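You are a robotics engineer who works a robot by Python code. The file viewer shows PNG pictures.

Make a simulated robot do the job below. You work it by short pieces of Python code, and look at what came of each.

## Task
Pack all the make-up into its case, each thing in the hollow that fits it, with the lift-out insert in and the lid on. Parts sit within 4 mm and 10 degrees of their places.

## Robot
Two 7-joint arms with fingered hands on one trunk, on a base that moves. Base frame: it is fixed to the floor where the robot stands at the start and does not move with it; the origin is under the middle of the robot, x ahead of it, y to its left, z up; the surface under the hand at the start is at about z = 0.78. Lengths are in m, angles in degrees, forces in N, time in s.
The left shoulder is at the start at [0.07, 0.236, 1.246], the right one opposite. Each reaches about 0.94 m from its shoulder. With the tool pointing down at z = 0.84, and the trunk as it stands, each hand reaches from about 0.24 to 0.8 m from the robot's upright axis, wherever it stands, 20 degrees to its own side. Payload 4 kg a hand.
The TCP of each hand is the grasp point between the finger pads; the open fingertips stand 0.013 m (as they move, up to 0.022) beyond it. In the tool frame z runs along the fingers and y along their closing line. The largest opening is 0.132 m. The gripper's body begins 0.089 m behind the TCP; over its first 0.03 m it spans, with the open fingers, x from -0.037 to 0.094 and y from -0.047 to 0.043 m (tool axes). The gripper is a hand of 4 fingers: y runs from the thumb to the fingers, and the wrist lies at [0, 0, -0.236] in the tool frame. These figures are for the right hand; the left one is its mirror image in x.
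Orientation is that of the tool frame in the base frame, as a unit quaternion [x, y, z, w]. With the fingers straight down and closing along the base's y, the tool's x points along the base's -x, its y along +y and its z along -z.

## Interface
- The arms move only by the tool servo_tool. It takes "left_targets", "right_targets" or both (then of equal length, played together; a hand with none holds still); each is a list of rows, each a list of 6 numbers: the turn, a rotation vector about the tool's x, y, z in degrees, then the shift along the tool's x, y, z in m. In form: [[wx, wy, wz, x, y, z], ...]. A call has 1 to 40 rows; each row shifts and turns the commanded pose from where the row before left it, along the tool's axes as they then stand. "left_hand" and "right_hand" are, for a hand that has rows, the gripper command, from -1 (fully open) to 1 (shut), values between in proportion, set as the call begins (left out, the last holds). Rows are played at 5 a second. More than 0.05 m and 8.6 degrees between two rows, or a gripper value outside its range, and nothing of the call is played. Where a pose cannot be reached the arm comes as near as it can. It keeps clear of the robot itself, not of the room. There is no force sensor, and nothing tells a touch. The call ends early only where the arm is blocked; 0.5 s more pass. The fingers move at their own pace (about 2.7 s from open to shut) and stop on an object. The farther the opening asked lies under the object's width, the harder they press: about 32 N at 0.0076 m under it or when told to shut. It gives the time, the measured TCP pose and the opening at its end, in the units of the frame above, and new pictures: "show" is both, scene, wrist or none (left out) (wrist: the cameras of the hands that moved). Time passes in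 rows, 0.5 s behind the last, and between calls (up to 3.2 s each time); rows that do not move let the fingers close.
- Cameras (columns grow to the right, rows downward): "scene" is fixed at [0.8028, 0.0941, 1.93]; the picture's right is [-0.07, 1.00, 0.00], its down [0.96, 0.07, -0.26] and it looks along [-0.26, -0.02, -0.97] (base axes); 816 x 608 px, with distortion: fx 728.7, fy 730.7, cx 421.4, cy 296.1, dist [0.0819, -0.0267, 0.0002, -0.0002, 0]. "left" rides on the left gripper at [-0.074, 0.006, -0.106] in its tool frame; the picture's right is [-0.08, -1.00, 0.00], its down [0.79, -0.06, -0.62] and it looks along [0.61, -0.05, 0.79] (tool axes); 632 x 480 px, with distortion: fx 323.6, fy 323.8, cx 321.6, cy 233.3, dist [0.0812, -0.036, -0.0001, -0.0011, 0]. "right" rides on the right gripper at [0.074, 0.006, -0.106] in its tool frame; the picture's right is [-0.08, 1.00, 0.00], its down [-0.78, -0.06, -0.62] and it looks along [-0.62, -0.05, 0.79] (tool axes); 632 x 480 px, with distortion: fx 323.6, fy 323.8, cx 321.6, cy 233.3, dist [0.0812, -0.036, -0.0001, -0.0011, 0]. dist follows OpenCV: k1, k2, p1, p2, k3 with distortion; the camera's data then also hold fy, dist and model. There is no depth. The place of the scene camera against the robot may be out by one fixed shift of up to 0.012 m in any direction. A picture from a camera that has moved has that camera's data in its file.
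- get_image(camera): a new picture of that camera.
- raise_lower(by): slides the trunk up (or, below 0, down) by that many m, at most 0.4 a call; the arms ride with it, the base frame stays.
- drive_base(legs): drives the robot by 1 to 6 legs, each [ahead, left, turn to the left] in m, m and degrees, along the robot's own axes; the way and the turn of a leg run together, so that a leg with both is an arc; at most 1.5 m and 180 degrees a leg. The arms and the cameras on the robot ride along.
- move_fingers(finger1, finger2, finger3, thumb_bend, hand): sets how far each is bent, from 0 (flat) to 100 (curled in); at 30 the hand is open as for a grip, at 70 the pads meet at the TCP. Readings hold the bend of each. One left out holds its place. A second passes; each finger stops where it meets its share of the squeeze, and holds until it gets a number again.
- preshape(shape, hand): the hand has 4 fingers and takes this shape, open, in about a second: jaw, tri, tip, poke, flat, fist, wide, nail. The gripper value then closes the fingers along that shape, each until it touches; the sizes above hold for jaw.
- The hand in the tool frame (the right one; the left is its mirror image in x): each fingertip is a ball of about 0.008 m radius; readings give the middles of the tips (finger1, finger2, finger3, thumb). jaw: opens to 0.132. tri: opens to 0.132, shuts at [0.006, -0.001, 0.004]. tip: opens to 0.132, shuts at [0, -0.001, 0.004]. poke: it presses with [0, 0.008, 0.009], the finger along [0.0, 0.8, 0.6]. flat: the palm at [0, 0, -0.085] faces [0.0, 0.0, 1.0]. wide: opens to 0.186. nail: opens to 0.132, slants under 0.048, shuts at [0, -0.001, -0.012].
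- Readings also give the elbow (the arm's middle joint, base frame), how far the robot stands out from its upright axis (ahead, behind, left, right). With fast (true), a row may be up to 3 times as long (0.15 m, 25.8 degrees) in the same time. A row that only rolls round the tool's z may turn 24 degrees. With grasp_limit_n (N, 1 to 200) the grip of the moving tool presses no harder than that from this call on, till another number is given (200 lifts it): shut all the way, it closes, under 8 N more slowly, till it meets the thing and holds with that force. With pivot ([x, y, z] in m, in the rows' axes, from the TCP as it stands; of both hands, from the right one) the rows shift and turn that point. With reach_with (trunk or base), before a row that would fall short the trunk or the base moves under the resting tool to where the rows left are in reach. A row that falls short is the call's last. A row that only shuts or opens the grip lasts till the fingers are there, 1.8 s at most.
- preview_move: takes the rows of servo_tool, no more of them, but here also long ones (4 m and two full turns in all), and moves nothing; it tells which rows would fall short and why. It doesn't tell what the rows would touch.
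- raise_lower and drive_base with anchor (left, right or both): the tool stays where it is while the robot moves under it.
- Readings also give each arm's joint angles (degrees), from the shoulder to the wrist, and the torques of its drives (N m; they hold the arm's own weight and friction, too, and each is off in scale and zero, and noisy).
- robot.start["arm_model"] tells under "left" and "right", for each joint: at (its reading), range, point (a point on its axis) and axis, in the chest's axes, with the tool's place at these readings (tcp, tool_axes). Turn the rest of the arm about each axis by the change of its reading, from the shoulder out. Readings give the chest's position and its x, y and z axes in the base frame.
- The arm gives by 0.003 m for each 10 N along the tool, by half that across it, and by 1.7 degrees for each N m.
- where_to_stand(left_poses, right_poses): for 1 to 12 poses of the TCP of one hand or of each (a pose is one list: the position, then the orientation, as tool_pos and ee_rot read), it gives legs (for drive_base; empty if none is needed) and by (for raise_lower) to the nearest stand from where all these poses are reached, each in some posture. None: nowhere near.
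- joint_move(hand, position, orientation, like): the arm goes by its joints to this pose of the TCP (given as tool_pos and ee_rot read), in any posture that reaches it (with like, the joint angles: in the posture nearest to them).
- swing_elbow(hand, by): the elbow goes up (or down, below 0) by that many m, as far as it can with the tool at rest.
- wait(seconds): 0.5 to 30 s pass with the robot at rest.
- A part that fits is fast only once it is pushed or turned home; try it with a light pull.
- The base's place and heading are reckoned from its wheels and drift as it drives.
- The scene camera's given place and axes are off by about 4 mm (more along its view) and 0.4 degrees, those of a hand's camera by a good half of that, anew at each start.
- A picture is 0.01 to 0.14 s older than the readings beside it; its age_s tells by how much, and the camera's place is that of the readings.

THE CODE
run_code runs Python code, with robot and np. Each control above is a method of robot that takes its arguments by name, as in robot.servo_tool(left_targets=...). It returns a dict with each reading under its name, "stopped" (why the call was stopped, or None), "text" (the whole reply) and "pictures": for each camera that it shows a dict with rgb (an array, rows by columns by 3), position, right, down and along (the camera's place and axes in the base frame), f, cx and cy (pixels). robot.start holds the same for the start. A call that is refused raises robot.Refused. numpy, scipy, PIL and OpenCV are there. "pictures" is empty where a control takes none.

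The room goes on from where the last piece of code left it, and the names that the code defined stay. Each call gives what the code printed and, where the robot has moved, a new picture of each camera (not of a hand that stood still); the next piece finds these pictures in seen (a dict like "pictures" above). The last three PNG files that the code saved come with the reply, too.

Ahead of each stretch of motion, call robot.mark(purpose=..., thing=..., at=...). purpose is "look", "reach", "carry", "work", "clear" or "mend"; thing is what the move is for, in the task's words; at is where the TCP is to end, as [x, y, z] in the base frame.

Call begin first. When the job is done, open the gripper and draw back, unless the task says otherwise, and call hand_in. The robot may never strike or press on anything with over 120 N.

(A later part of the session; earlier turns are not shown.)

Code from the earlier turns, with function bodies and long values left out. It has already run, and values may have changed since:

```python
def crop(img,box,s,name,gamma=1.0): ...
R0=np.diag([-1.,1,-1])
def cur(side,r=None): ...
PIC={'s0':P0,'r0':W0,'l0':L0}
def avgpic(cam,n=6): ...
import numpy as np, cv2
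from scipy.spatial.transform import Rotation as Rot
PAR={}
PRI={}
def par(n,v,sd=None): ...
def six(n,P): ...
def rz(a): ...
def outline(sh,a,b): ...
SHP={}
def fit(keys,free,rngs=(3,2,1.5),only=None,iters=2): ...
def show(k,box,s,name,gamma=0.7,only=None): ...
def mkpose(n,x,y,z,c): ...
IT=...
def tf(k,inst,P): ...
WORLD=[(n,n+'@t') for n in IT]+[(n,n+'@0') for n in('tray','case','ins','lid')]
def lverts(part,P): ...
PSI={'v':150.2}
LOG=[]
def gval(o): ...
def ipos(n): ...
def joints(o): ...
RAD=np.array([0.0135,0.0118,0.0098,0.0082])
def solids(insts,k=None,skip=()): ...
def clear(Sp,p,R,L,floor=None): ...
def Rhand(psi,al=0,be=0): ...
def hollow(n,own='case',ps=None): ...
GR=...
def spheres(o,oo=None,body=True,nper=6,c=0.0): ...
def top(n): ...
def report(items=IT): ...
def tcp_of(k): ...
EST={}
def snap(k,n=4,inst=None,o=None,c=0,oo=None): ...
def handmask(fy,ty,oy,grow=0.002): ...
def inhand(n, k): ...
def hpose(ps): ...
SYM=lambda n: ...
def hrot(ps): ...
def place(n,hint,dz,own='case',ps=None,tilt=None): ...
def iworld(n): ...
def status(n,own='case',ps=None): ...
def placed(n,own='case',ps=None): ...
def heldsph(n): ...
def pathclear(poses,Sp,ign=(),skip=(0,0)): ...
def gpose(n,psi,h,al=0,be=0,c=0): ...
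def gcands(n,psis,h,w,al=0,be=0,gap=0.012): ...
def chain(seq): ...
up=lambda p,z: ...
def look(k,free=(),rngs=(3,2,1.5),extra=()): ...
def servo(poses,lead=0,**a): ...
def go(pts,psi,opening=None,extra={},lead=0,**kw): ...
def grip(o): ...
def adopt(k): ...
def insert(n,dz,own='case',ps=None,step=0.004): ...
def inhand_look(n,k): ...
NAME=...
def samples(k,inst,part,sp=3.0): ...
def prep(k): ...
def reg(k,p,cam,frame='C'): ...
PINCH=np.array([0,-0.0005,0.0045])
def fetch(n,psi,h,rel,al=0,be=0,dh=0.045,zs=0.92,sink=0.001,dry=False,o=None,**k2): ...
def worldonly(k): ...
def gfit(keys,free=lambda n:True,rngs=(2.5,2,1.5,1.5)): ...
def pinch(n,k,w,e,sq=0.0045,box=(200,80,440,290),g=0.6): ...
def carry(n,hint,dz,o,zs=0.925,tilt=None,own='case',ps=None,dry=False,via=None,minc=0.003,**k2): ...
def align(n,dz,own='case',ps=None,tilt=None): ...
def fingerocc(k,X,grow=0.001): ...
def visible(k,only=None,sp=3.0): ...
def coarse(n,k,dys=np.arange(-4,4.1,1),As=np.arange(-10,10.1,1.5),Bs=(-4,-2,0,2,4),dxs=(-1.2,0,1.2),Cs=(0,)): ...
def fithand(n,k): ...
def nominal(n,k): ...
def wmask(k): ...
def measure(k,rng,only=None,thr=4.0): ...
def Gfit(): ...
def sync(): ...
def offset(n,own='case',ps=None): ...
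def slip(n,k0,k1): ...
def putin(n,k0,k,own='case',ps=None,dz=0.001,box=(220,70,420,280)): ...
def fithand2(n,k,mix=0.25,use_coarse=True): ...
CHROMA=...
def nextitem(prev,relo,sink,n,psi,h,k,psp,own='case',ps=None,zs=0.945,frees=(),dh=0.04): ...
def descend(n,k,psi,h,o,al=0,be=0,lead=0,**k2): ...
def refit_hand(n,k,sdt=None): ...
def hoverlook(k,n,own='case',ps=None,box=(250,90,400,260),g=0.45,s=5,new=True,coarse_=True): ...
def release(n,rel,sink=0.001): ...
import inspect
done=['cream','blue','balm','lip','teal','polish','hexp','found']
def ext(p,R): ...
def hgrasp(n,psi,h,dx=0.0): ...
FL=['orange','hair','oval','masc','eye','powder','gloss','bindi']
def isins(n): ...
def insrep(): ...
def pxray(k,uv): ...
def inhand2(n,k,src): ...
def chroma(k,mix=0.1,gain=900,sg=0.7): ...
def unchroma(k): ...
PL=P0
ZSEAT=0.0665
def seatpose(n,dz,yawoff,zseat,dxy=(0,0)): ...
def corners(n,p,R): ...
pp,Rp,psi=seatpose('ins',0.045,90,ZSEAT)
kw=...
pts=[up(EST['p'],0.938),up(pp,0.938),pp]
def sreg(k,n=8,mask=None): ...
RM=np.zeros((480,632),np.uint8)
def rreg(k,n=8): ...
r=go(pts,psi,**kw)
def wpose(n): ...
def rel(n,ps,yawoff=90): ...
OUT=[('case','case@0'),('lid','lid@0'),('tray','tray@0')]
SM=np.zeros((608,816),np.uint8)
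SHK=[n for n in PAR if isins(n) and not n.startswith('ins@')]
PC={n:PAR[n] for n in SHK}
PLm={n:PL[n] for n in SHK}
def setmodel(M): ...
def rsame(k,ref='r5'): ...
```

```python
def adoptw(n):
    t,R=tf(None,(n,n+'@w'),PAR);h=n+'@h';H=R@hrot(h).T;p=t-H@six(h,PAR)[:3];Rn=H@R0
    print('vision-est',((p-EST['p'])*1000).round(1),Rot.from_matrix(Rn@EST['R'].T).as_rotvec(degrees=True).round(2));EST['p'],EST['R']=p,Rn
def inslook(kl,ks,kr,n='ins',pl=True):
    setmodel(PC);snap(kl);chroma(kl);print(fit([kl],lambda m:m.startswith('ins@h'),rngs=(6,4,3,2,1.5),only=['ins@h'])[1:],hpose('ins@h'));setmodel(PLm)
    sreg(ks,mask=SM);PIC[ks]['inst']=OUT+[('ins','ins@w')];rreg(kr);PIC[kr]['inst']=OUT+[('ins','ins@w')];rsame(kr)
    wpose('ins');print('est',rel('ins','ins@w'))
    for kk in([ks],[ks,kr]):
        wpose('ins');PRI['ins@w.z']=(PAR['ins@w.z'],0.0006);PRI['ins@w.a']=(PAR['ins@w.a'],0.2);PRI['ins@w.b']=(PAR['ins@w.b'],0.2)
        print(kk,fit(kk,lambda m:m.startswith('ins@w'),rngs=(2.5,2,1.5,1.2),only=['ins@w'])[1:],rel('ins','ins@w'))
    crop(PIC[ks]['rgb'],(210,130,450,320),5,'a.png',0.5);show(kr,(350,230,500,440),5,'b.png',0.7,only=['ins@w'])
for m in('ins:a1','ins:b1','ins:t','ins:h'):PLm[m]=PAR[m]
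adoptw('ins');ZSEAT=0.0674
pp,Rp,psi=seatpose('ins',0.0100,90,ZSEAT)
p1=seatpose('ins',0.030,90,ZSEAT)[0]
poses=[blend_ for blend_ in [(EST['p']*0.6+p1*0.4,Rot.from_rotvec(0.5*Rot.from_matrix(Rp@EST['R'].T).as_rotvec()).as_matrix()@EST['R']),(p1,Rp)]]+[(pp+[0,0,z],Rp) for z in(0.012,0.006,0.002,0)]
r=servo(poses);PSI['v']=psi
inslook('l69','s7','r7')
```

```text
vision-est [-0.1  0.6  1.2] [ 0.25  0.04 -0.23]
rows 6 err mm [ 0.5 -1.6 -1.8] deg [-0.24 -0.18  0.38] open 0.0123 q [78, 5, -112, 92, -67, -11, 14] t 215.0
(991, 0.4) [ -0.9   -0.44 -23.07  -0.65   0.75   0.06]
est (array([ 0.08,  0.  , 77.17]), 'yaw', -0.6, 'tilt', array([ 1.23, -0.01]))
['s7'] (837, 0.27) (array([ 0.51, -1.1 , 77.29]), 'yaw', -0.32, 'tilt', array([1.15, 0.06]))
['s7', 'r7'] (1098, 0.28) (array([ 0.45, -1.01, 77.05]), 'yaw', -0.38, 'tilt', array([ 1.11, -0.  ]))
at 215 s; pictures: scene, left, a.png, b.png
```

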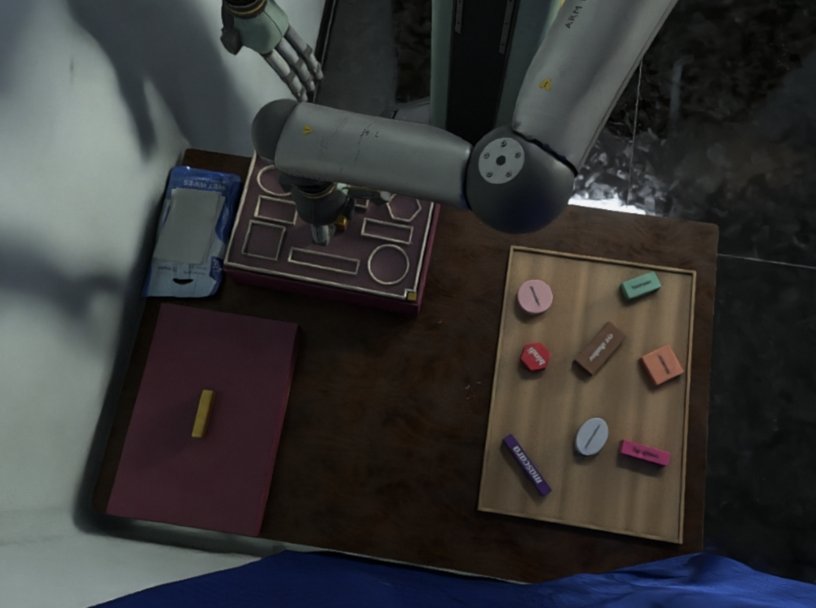

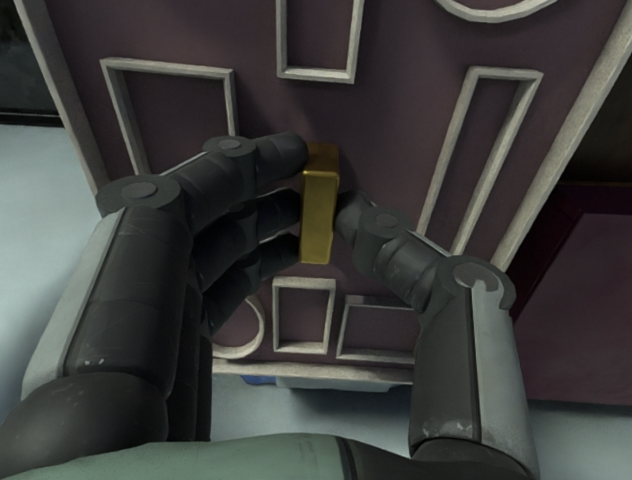

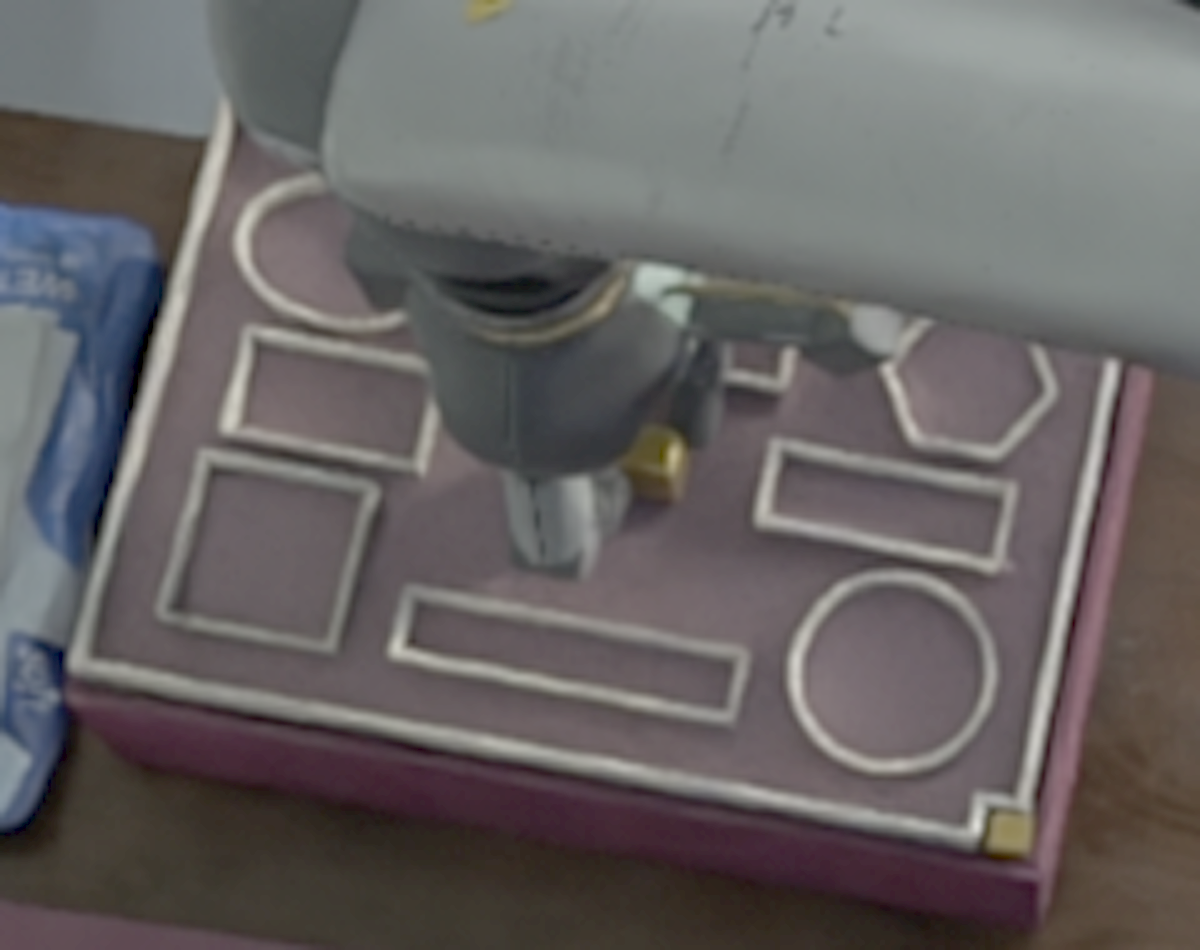

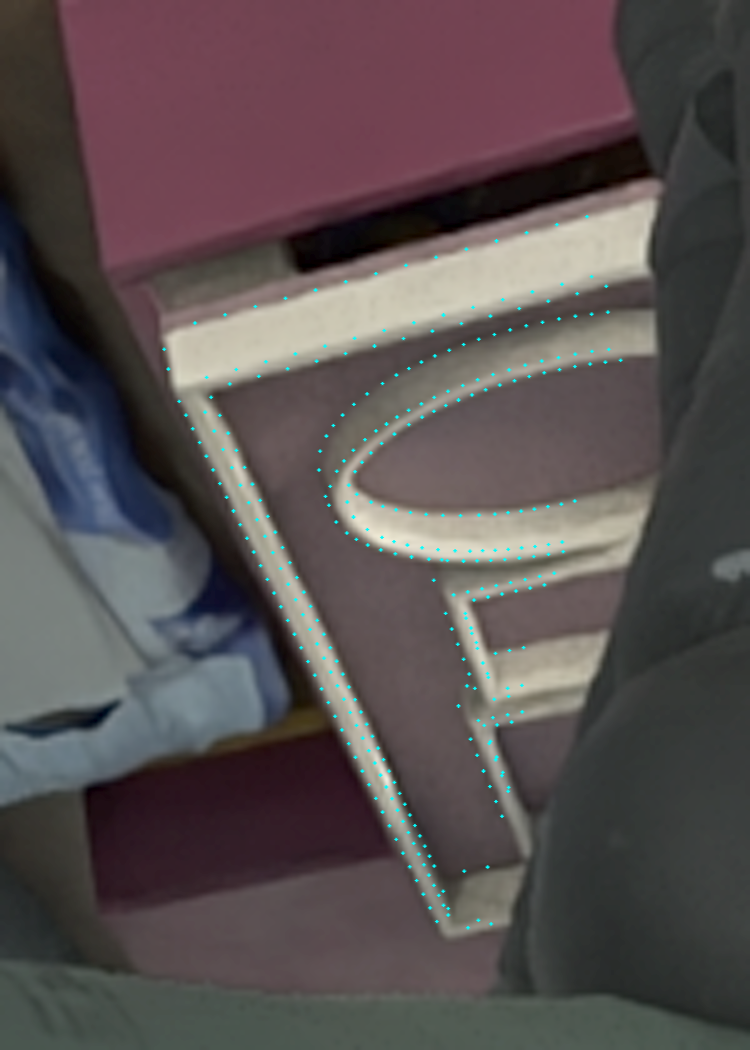

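```python
adoptw('ins')
pp,Rp,psi=seatpose('ins',0.0065,90,ZSEAT)
r=servo([(pp+[0,0,z],Rp) for z in(0.0025,0.001,0)]);PSI['v']=psi
inslook('l70','s8','r8')
```

```text
vision-est [ 0.2 -1.  -0.1] [-0.02 -0.11  0.23]
rows 3 err mm [-1.2 -0.8 -2.1] deg [0.03 0.05 0.25] open 0.0123 q [78, 5, -112, 92, -67, -12, 15] t 215.9
(995, 0.44) [ -0.9   -0.41 -23.13  -0.53   0.78   0.06]
est (array([-0.04, -0.  , 73.84]), 'yaw', 0.0, 'tilt', array([0.12, 0.03]))
['s8'] (840, 0.3) (array([-0.  ,  0.91, 73.91]), 'yaw', 0.28, 'tilt', array([0.08, 0.03]))
['s8', 'r8'] (1093, 0.32) (array([-0.2 ,  1.03, 73.31]), 'yaw', 0.21, 'tilt', array([ 0.12, -0.11]))
at 216 s; pictures: scene, left, a.png, b.png
```

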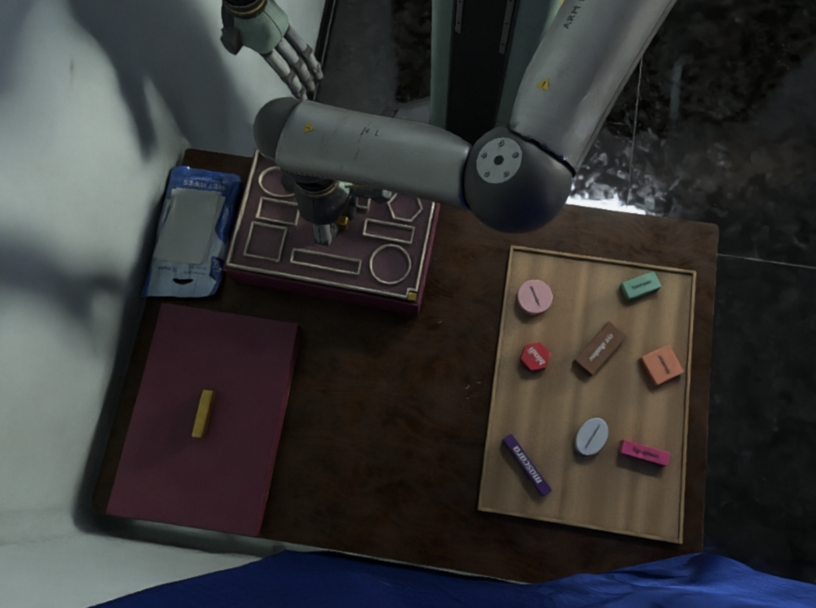

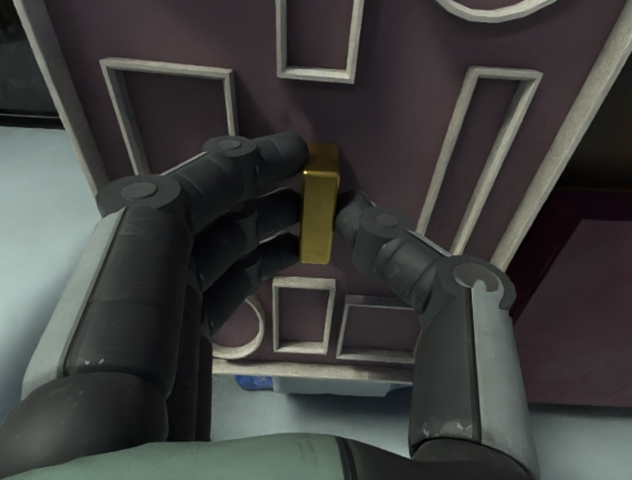

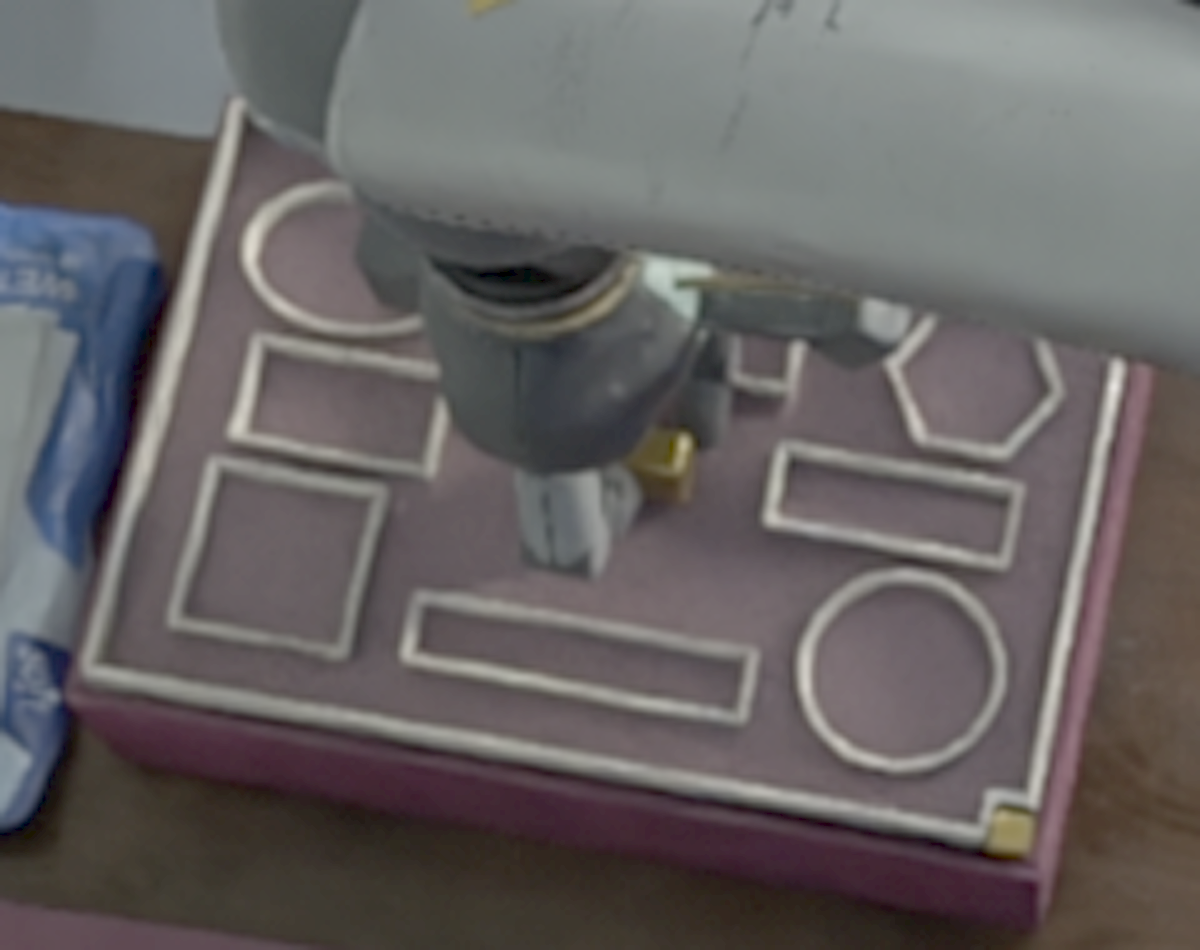

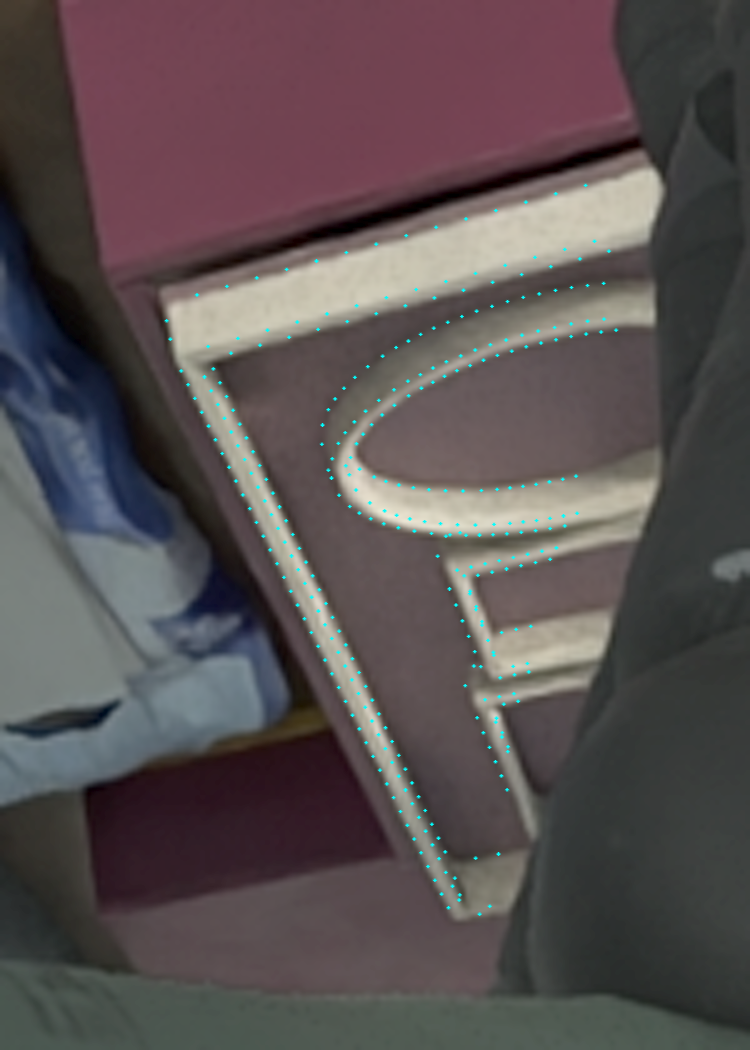

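```python
adoptw('ins')
pp,Rp,psi=seatpose('ins',-0.0003,90.1,ZSEAT,dxy=(0,0.0003))
D=EST['p'][2]-pp[2]
r=servo([(pp+[0,0,D*z],Rp) for z in(0.9,0.65,0.35,0.1,0)]);PSI['v']=psi
inslook('l71','s9','r9')
```

```text
vision-est [-0.   1.  -0.5] [ 0.14 -0.02  0.2 ]
rows 5 err mm [-0.4 -1.2  1. ] deg [-0.32  0.19  0.08] open 0.0122 q [77, 5, -113, 91, -67, -13, 14] t 217.0
(989, 0.43) [ -0.75  -0.48 -22.86  -0.52   0.34  -0.04]
est (array([ 0.08,  0.46, 67.36]), 'yaw', -0.01, 'tilt', array([ 0.01, -0.44]))
['s9'] (841, 0.33) (array([-0.41,  0.05, 67.67]), 'yaw', 0.11, 'tilt', array([-0.01, -0.3 ]))
['s9', 'r9'] (1125, 0.33) (array([-0.15,  0.38, 68.51]), 'yaw', 0.12, 'tilt', array([ 0.05, -0.22]))
at 217 s; pictures: scene, left, a.png, b.png
```

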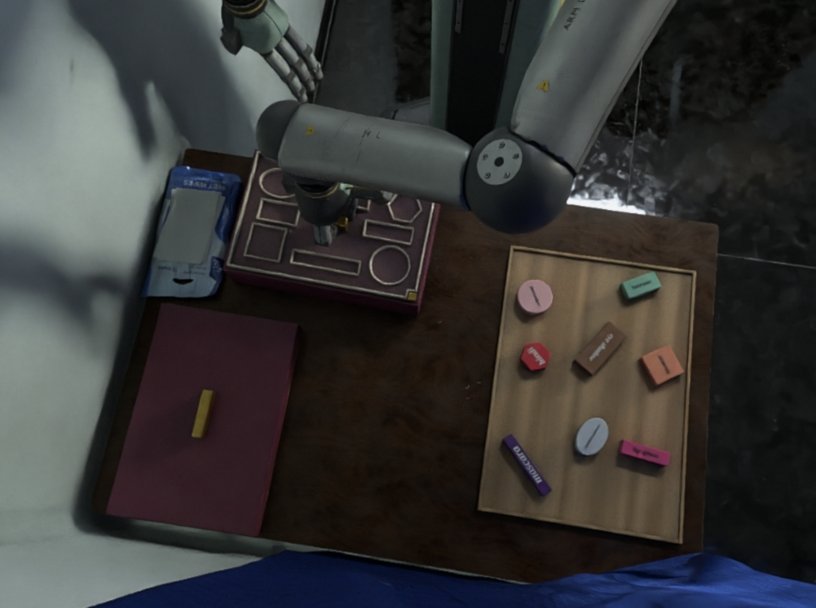

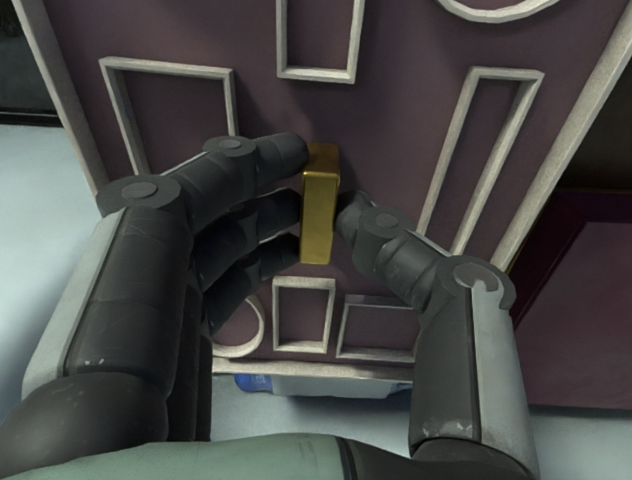

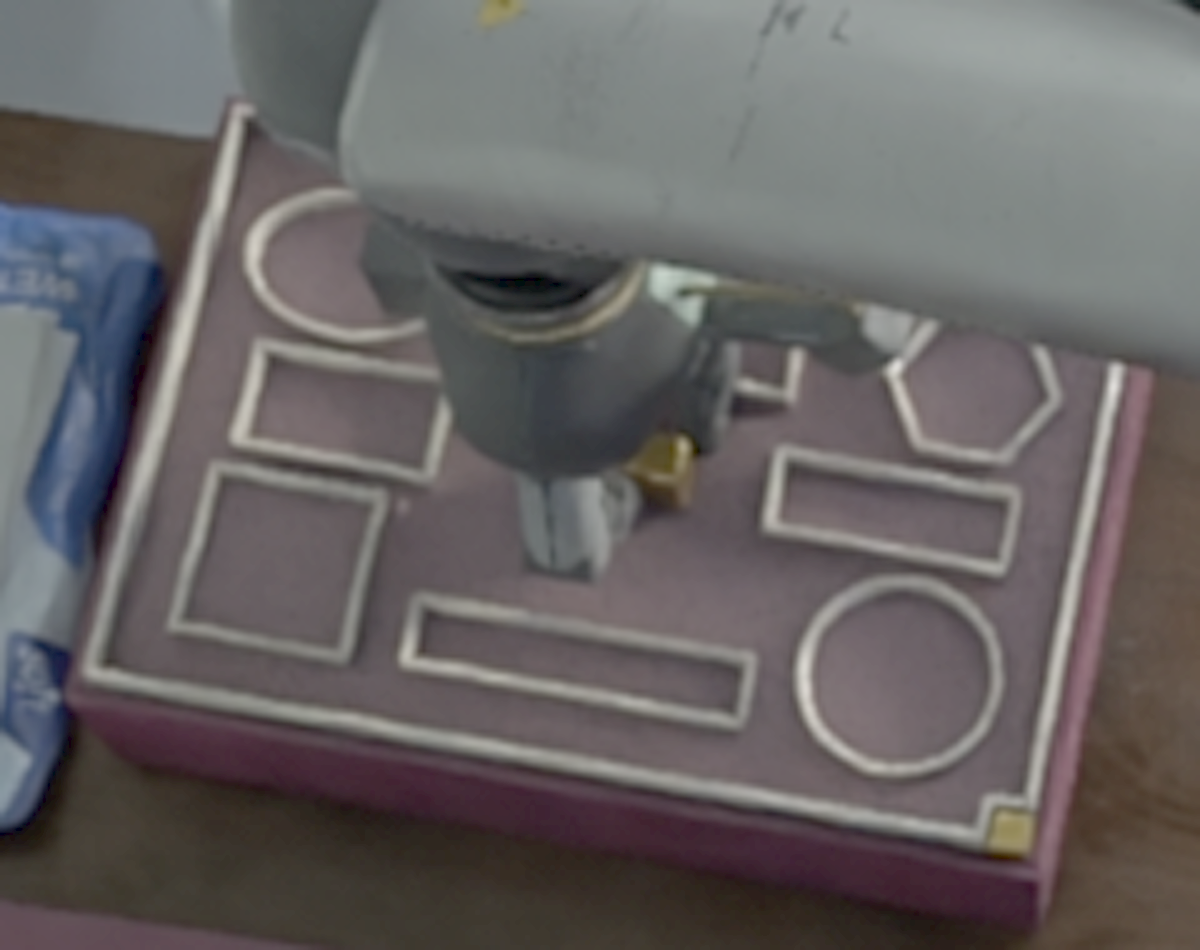

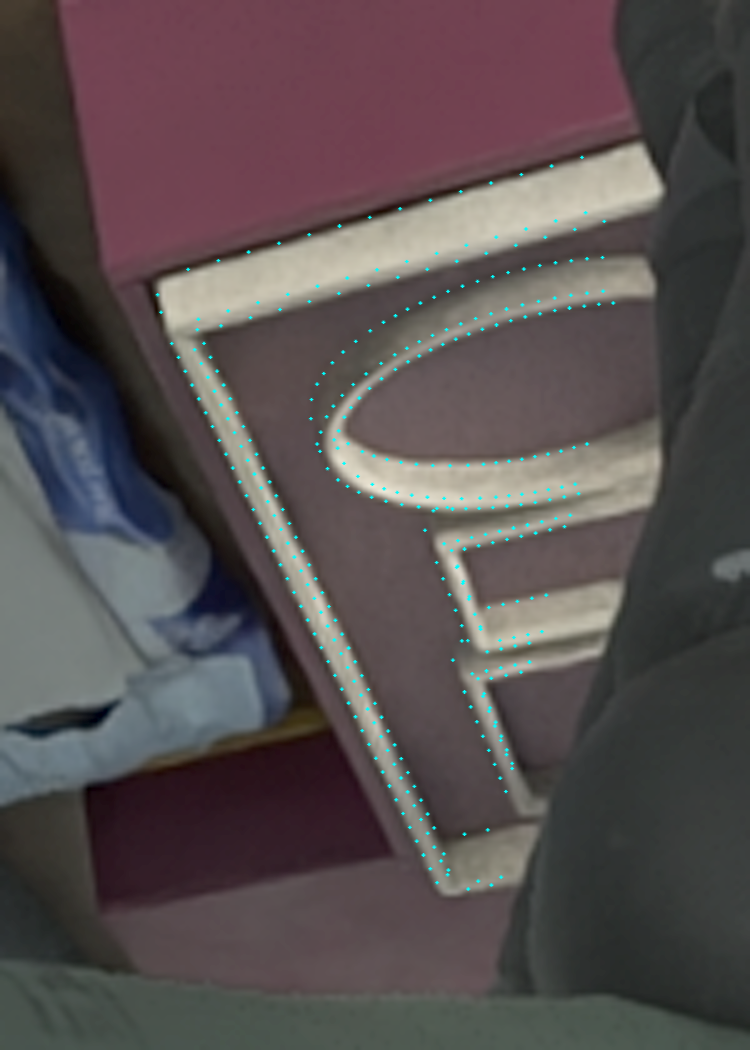

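```python
T=np.array([r['left_fingertips'] for r in LOG if 'left_fingertips' in r]);O=T[:,1,1]-T[:,3,1]-0.016
for lo,hi in((0.005,0.014),(0.014,0.022),(0.022,0.03),(0.03,0.04),(0.04,0.05),(0.05,0.06),(0.06,0.14)):
    m=(O>=lo)&(O<hi)
    if m.sum():print(lo,hi,m.sum(),'z',(T[m,:,2].mean(0)*1e3).round(1),'sd',(T[m,:,2].std(0)*1e3).round(1),'ymid',((T[m,1,1]+T[m,3,1]).mean()*500).round(1))
for o in(0.013,0.028,0.04,0.056):
    F,Tm=joints(o);print(o,(np.array(F)*1e3).round(1).tolist(),(np.array(Tm)*1e3).round(1).tolist())
print(RAD);print({f:(IT[f][0],SYM(f),CHROMA.get(f),NAME.get(f),GR.get(f)) for f in FL})
L=solids([('ins','ins@w')]);print(len(L),L[0] if False else [ (l[0] if isinstance(l[0],str) else type(l[0])) for l in L][:3], [type(x) for x in L[0]])
print([(s[0],s[1],np.round(s[2](PAR),4).tolist()) for f in FL for s in SHP[f]])
print([(s[0],s[1],np.round(s[2](PAR),4).tolist()) for s in SHP['tray']])
```

```text
0.005 0.014 17 z [4.3 5.1 4.5 3. ] sd [0.7 0.7 0.8 1.1] ymid -0.1
0.014 0.022 24 z [4.9 5.7 4.8 3.5] sd [0.6 0.7 0.5 0.7] ymid -0.8
0.022 0.03 18 z [4.9 5.4 5.1 3.3] sd [0.6 0.5 0.4 0.6] ymid -0.6
0.03 0.04 5 z [5.  5.2 5.6 3.1] sd [0.9 0.7 0.7 0.4] ymid -1.2
0.04 0.05 7 z [5.7 6.  5.7 3.9] sd [0.3 0.2 0.4 0.3] ymid -9.4
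0.05 0.06 1 z [6.2 6.  5.9 3.9] sd [0. 0. 0. 0.] ymid -17.9
0.06 0.14 1 z [4.6 5.3 5.5 4.2] sd [0. 0. 0. 0.] ymid -1.4
0.013 [[27.0, -85.0], [44.4, -38.1], [30.3, -8.7], [13.7, 5.0]] [[-31.0, -81.0], [-48.2, -37.3], [-26.4, -11.8], [-15.5, 4.0]]
0.028 [[27.0, -85.0], [48.9, -40.1], [37.0, -9.6], [21.2, 5.0]] [[-31.0, -81.0], [-52.8, -39.4], [-32.9, -12.5], [-23.0, 4.0]]
0.04 [[27.0, -85.0], [52.0, -41.7], [42.0, -10.6], [27.2, 5.0]] [[-31.0, -81.0], [-56.0, -41.2], [-38.0, -13.0], [-29.0, 4.0]]
0.056 [[27.0, -85.0], [55.5, -43.9], [48.4, -12.0], [35.2, 5.0]] [[-31.0, -81.0], [-59.5, -43.6], [-44.8, -13.6], [-37.0, 4.0]]
[0.0135 0.0118 0.0098 0.0082]
{'orange': ('r', 90, 0.4, 'orange square compact', None), 'hair': ('r', 180, 0.5, 'hairpin box', None), 'oval': ('e', 180, 0.8, 'pocket mirror', None), 'masc': ('r', 180, 0.25, 'mascara', None), 'eye': ('r', 180, 0.5, 'eye shadow', None), 'powder': ('c', 0, 0.6, 'powder compact', None), 'gloss': ('r', 180, 0.25, 'lip gloss', None), 'bindi': ('n6', 60, 0.25, 'bindi box', None)}
10 ['ins/rim', 'ins/handle', 'ins/Horange'] [<class 'str'>, <class 'numpy.ndarray'>, <class 'numpy.ndarray'>, <class 'numpy.float64'>]
[('body', 'r', [0.024, 0.024, 0.0, 0.0, 0.0, 0.0, 0.0147, 0.0]), ('body', 'r', [0.028, 0.0139, 0.0, 0.0, 0.0, 0.0, 0.0155, 0.0]), ('body', 'e', [0.0308, 0.0209, 0.0, 0.0, 0.0, 0.0, 0.0139, 0.0]), ('body', 'r', [0.0498, 0.0064, 0.0, 0.0, 0.0, 0.0, 0.0147, 0.0]), ('body', 'r', [0.0421, 0.018, 0.0, 0.0, 0.0, 0.0, 0.0146, 0.0]), ('body', 'c', [0.0278, 0.0278, 0.0, 0.0, 0.0, 0.0, 0.0158, 0.0]), ('body', 'r', [0.035, 0.0096, 0.0, 0.0, 0.0, 0.0, 0.0191, 0.0]), ('body', 'n6', [0.0208, 0.0208, 0.0, 0.0, 0.0, 0.0, 0.0157, 0.0])]
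[('rim', 'r', [0.2053, 0.1454, 0.0, 0.0, 0.0, 0.0043, 0.0076, 0.0047])]
at 217 s; pictures: none, as the robot has not moved
```

```python
adoptw('ins')
mkpose('ins@c',PAR['ins@w.x'],PAR['ins@w.y'],PAR['Z0']+0.0677,PAR['ins@w.c']);par('ins@c.a',0,0.2);par('ins@c.b',0,0.2)
PAR['masc:b1']
def optsof(n):
    a=PAR[n+':a1'];b=PAR.get(n+':b1',a);t=IT[n][0]
    if t=='c':return [(d,2*a) for d in range(0,360,15)]
    if t=='n6':return None
    o=[(0,2*b),(180,2*b)]
    if n in('hair','orange','oval'):o+=[(90,2*a),(270,2*a)]
    return o
V=lverts(SHP['bindi'][0],PAR) if False else None
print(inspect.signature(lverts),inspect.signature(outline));print(np.round(outline('n6',0.02,0.02),4) if True else '')
for be in(3,):
    R=Rhand(0,0,be);print('thumb dz',(R@[0,-0.03,0])[2])
print(PAR['bindi@t.c'],PAR['Hbindi.c'])
```

```text
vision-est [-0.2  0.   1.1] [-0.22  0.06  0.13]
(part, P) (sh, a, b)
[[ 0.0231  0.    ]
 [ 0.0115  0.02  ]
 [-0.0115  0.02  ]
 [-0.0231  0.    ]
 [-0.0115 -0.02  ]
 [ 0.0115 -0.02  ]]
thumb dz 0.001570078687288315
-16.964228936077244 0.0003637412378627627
at 217 s; pictures: none, as the robot has not moved
```

```python
def optsof(n):
    a=PAR[n+':a1'];b=PAR.get(n+':b1',a);t=IT[n][0]
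    if t=='c':return [(d,2*a) for d in range(0,360,15)]
    if t=='n6':return [(d,2*a) for d in range(0,360,60)]
    if n=='masc':b=0.0078
    o=[(0,2*b),(180,2*b)]
    if n in('hair','orange'):o+=[(90,2*a),(270,2*a)]
    return o
IY=PAR['ins@c.c']
for f in FL:
    hp,hy=hollow(f,'ins','ins@c');mkpose(f+'@c',*hp,hy)
hof=lambda n:min(top(n)-0.004,0.0135)
bof=lambda w:-np.degrees(0.002/(w+0.016))
Ltr={f:solids([(f,f+'@t')]) for f in FL};Lpl={f:solids([(f,f+'@c')]) for f in FL};Lrim=solids([('tray','tray@0')]);Lins=solids([('ins','ins@c'),('case','case@0')])
GO={};PO={}
for n in FL:
    h=hof(n);GO[n]=[];PO[n]=[]
    for d,w in optsof(n):
        be=bof(w);Sg=spheres(w+0.012);Sr=np.vstack([spheres(w+0.007),spheres(w)])
        psi=PAR[n+'@t.c']+d;R=Rhand(psi,0,be);p=ipos(n)+[0,0,h]-R@PINCH
        cl={m:clear(Sg,p,R,Ltr[m])[0] for m in FL if m!=n};cl['env']=clear(Sg,p,R,Lrim)[0]
        for q in(psi-360,psi,psi+360):
            if -15<=q<=262 and ext(p+[0,0,0.04],R)[0][0]<0.868:GO[n].append((q,w,cl))
        psi=IY+d;R=Rhand(psi,0,be);p=hollow(n,'ins','ins@c')[0]+[0,0,max(h+0.001,0.0145)]-R@PINCH
        cl={m:clear(Sr,p,R,Lpl[m])[0] for m in FL if m!=n}
        e=clear(Sr,p,R,[l for l in Lins if not l[0].startswith('ins/H')]);cl['env']=e[0];eh=clear(Sr,p,R,[l for l in Lins if l[0].startswith('ins/H')])
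        for q in(psi-360,psi,psi+360):
            if -100<=q<=215:PO[n].append((q,w,cl))
        if n!='powder' or d%45==0:print(n,'place',round(psi%360),round(w*1e3),'env',round(e[0]*1e3,1),e[1],'rims',round(eh[0]*1e3,1),eh[1],{m:round(v*1e3,1) for m,v in cl.items() if v<0.004 and m!='env'})
    for q,w,cl in GO[n]:
        if n!='powder' or round(q)%45<15:print('   grasp',round(q),round(w*1e3),{m:round(v*1e3,1) for m,v in cl.items() if v<0.005})
```

```text
orange place 83 48 env 2.0 ins/rim:3 rims 0.5 ins/Hhair:0 {'hair': np.float64(-5.9)}
orange place 263 48 env 3.1 ins/rim:1 rims -0.7 ins/Hhair:3 {'hair': np.float64(-7.0)}
orange place 173 48 env 3.2 ins/rim:2 rims 0.6 ins/Horange:3 {}
orange place 353 48 env 2.1 ins/rim:3 rims 0.6 ins/Horange:3 {'masc': np.float64(2.2)}
   grasp 29 48 {'env': np.float64(-0.1)}
   grasp 209 48 {'env': np.float64(3.6)}
   grasp 119 48 {}
hair place 83 28 env 22.5 ins/rim:2 rims -0.8 ins/Horange:3 {'orange': np.float64(-6.6), 'oval': np.float64(-5.1)}
hair place 263 28 env 22.5 ins/rim:0 rims -0.8 ins/Hoval:3 {'orange': np.float64(-5.3), 'oval': np.float64(-6.1)}
hair place 173 56 env 6.4 ins/rim:0 rims 0.4 ins/Horange:2 {'orange': np.float64(-1.8), 'oval': np.float64(3.5)}
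hair place 353 56 env 5.6 ins/rim:3 rims 0.6 ins/Hhair:3 {}
   grasp 114 28 {'env': np.float64(0.8)}
   grasp 204 56 {}
   grasp 24 56 {'env': np.float64(0.7)}
oval place 83 42 env 2.4 ins/rim:2 rims -0.8 ins/Hhair:3 {'hair': np.float64(-7.3)}
oval place 263 42 env 1.2 ins/rim:3 rims 0.5 ins/Hhair:2 {'hair': np.float64(-6.3)}
   grasp 148 42 {'gloss': np.float64(-2.0)}
masc place 83 16 env 3.4 ins/rim:3 rims 0.5 ins/Hmasc:3 {}
masc place 263 16 env 4.3 ins/rim:2 rims 0.5 ins/Hmasc:3 {}
   grasp 38 16 {}
   grasp 218 16 {}
eye place 83 36 env -0.5 ins/handle:3 rims 0.7 ins/Heye:3 {}
eye place 263 36 env -2.8 ins/handle:1 rims 0.7 ins/Heye:3 {}
   grasp 141 36 {}
powder place 83 56 env -1.2 ins/rim:3 rims 0.5 ins/Hgloss:0 {'gloss': np.float64(-7.0)}
powder place 128 56 env 4.5 case/key:3 rims 0.4 ins/Hgloss:0 {'gloss': np.float64(-9.6)}
powder place 173 56 env -1.2 ins/rim:3 rims 0.7 ins/Hpowder:3 {'masc': np.float64(-0.0)}
powder place 218 56 env -2.4 ins/rim:2 rims 0.5 ins/Hmasc:0 {'masc': np.float64(-4.0)}
powder place 263 56 env 0.2 ins/rim:1 rims -0.7 ins/Hgloss:3 {'gloss': np.float64(-8.1)}
powder place 308 56 env -2.4 ins/rim:0 rims 0.7 ins/Hpowder:3 {'gloss': np.float64(3.1)}
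powder place 353 56 env 0.2 ins/rim:2 rims 0.7 ins/Hpowder:3 {'masc': np.float64(2.0)}
powder place 38 56 env -2.4 ins/rim:0 rims 0.4 ins/Hgloss:2 {'gloss': np.float64(-9.6)}
   grasp 0 56 {'env': np.float64(-0.4)}
   grasp 45 56 {}
   grasp 90 56 {}
   grasp 135 56 {'env': np.float64(0.9)}
   grasp 180 56 {'env': np.float64(0.9)}
   grasp 225 56 {'env': np.float64(0.9)}
gloss place 83 19 env 27.4 ins/rim:0 rims -0.7 ins/Hpowder:3 {'powder': np.float64(-4.8), 'bindi': np.float64(-5.7)}
gloss place 263 19 env 27.4 ins/rim:2 rims -0.6 ins/Hbindi:3 {'powder': np.float64(-5.0), 'bindi': np.float64(-3.4)}
   grasp 78 19 {}
   grasp 258 19 {}
bindi place 83 42 env 3.8 ins/rim:1 rims -0.8 ins/Hgloss:3 {'gloss': np.float64(-8.0)}
bindi place 143 42 env 1.0 ins/rim:0 rims 0.6 ins/Hbindi:3 {}
bindi place 203 42 env 5.2 ins/rim:3 rims 0.4 ins/Hgloss:2 {'gloss': np.float64(-9.1)}
bindi place 263 42 env 3.0 ins/rim:3 rims 0.5 ins/Hgloss:1 {'gloss': np.float64(-7.1)}
bindi place 323 42 env -2.1 ins/rim:2 rims 0.4 ins/Hgloss:0 {'gloss': np.float64(-8.4)}
bindi place 23 42 env -2.1 ins/rim:0 rims 0.6 ins/Hbindi:3 {}
   grasp 43 42 {}
   grasp 103 42 {}
   grasp 163 42 {}
   grasp 223 42 {}
at 217 s; pictures: none, as the robot has not moved
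```

```python
def optsof(n):
    a=PAR[n+':a1'];b=PAR.get(n+':b1',a);t=IT[n][0]
    if t=='c':return [(d,2*a) for d in range(0,360,5)]
    if t=='n6':return [(d,2*a) for d in range(0,360,60)]
    if n=='masc':b=0.0078
    o=[(0,2*b),(180,2*b)]
    if n in('hair','orange','gloss','eye'):o+=[(90,2*a),(270,2*a)]
    return o
LinsN=[l for l in Lins if not l[0].startswith('ins/H')]
for n in FL:
    h=hof(n);GO[n]=[];PO[n]=[]
    for d,w in optsof(n):
        be=bof(w);Sg=spheres(w+0.012);Sr=np.vstack([spheres(w+0.007),spheres(w)])
        psi=PAR[n+'@t.c']+d;R=Rhand(psi,0,be);p=ipos(n)+[0,0,h]-R@PINCH
        cl={m:clear(Sg,p,R,Ltr[m])[0] for m in FL if m!=n};cl['env']=clear(Sg,p,R,Lrim)[0]
        for q in(psi-360,psi,psi+360):
            if -15<=q<=262 and ext(p+[0,0,0.04],R)[0][0]<0.868:GO[n].append((q,w,cl))
        psi=IY+d;R=Rhand(psi,0,be);p=hollow(n,'ins','ins@c')[0]+[0,0,max(h+0.001,0.0145)]-R@PINCH
        cl={m:clear(Sr,p,R,Lpl[m])[0] for m in FL if m!=n};cl['env']=clear(Sr,p,R,LinsN)[0]
        for q in(psi-360,psi,psi+360):
            if -100<=q<=215:PO[n].append((q,w,cl))
def plan(done,psi0,thr):
    st={(frozenset(done),round(psi0)):(0,[])}
    for step in range(len(FL)-len(done)):
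        ns={}
        for (S,ps0),(c0,path) in st.items():
            for n in FL:
                if n in S:continue
                gs=[(q,w,min([cl['env']+0.001]+[cl[m] for m in FL if m!=n and m not in S])) for q,w,cl in GO[n]];gs=[g for g in gs if g[2]>thr]
                pls=[(q,w,min([cl['env']+0.001]+[cl[m] for m in S])) for q,w,cl in PO[n]];pls=[g for g in pls if g[2]>thr]
                for qg,w,cg in gs:
                    for qp,w2,cp in pls:
                        if abs(w-w2)>1e-4:continue
                        c=c0+((qg-ps0)/90)**2+((qp-qg)/90)**2+max(0,0.006-cg)*250+max(0,0.006-cp)*300+(0.3 if w>0.06 else 0)
                        key=(S|{n},round(qp))
                        if key not in ns or c<ns[key][0]:ns[key]=(c,path+[(n,round(qg,1),round(qp,1),round(w*1e3,1),round(cg*1e3,1),round(cp*1e3,1))])
        st=ns
    return sorted(st.values(),key=lambda x:x[0])
for thr in(0.0015,0.003):
    res=plan([],PSI['v'],thr);print(thr,len(res))
    if res:
        print(round(res[0][0],2))
        for s in res[0][1]:print('  ',[s[0]]+[float(x) for x in s[1:]])
```

```text
0.0015 6
8.95
   ['eye', 50.9, -7.1, 84.2, 23.3, 8.0]
   ['masc', 38.3, 82.9, 15.6, 30.4, 4.4]
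   ['gloss', 78.3, 82.9, 19.2, 28.0, 13.3]
   ['bindi', 103.0, 142.9, 41.6, 14.3, 2.0]
   ['oval', 148.1, 82.9, 41.9, 50.0, 3.4]
   ['powder', 100.0, 197.9, 55.6, 6.4, 2.5]
   ['hair', 204.0, 172.9, 56.1, 9.4, 3.5]
   ['orange', 209.0, 172.9, 48.0, 4.6, 4.2]
0.003 0
at 217 s; pictures: none, as the robot has not moved
```

```python
PLAN={s[0]:s[1:4] for s in plan([],PSI['v'],0.0015)[0][1]}
SHP['case'].append(('plate','r',lambda P:(P['case:a1'],P['case:b1'],0.0,0.0,0.0,0.060,0.0665,0.0)))
_vis=visible
def visible(k,only=None,sp=3.0):return [v for v in _vis(k,only,sp) if v[1][0]!='plate']
for m in done+['black']:WORLD.remove((m,m+'@c'))
WORLD.remove(('ins','ins@h'));WORLD.append(('ins','ins@c'))
def letgo(n,o,sink=0.0005,rise=0.032,wait=3,side=(0,0,0)):
    d=np.array([0,0,-sink])+side;p,R=EST['p'].copy(),EST['R'].copy()
    robot.mark(purpose='clear',thing=NAME[n],at=(p+d+[0,0,rise]).round(3).tolist())
    r=servo([(p+d*f,R) for f in[0.4]+[1]*(wait-1)]+[(p+d+[0,0,rise*f],R) for f in(0.12,0.45,0.85,1)],left_hand=gval(o));print(np.array(r['left_fingertips'])[:,1].round(4).tolist());return r
def wfit(k,free=()):
    chroma(k);setmodel(PC);q=fit([k],lambda m:m.startswith(k+'.') or any(m.startswith(f) for f in free),rngs=(5,4,3,2,1.5),only=['ins@c']);unchroma(k);setmodel(PLm);print(k,q[1:],end=' ');adopt(k)
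letgo('ins',0.026,wait=4)
snap('l72')
sreg('s10',mask=SM);rreg('r10');rsame('r10')
print(fit(['s10','r10'],lambda m:m.startswith('ins@c'),rngs=(2,1.5,1.2),only=['ins@c'])[1:],rel('ins','ins@c'))
wfit('l72');show('l72',(0,0,632,480),2,'a.png',0.6);show('r10',(350,230,500,440),5,'b.png',0.7)
```

```text
rows 8 err mm [-1.  -0.8 -2.4] deg [-0.1   0.13 -0.04] open 0.0268 q [80, 6, -110, 95, -70, -11, 17] t 219.8
[0.0212, 0.0212, 0.0206, -0.0229]
(1117, 0.3) (array([-0.25,  0.3 , 68.36]), 'yaw', 0.14, 'tilt', array([ 0.03, -0.04]))
l72 (935, 0.38) vision-est [ 0.1  0.1 -1.3] [-0.26  0.01 -0.01] | vision-cmd [-2.2  2.7  0.5] [-0.24 -0.21  0.03] | corr [ 0.3 -1.8 -0.6 -0.  -0.   0. ]
at 220 s; pictures: scene, left, a.png, b.png
```

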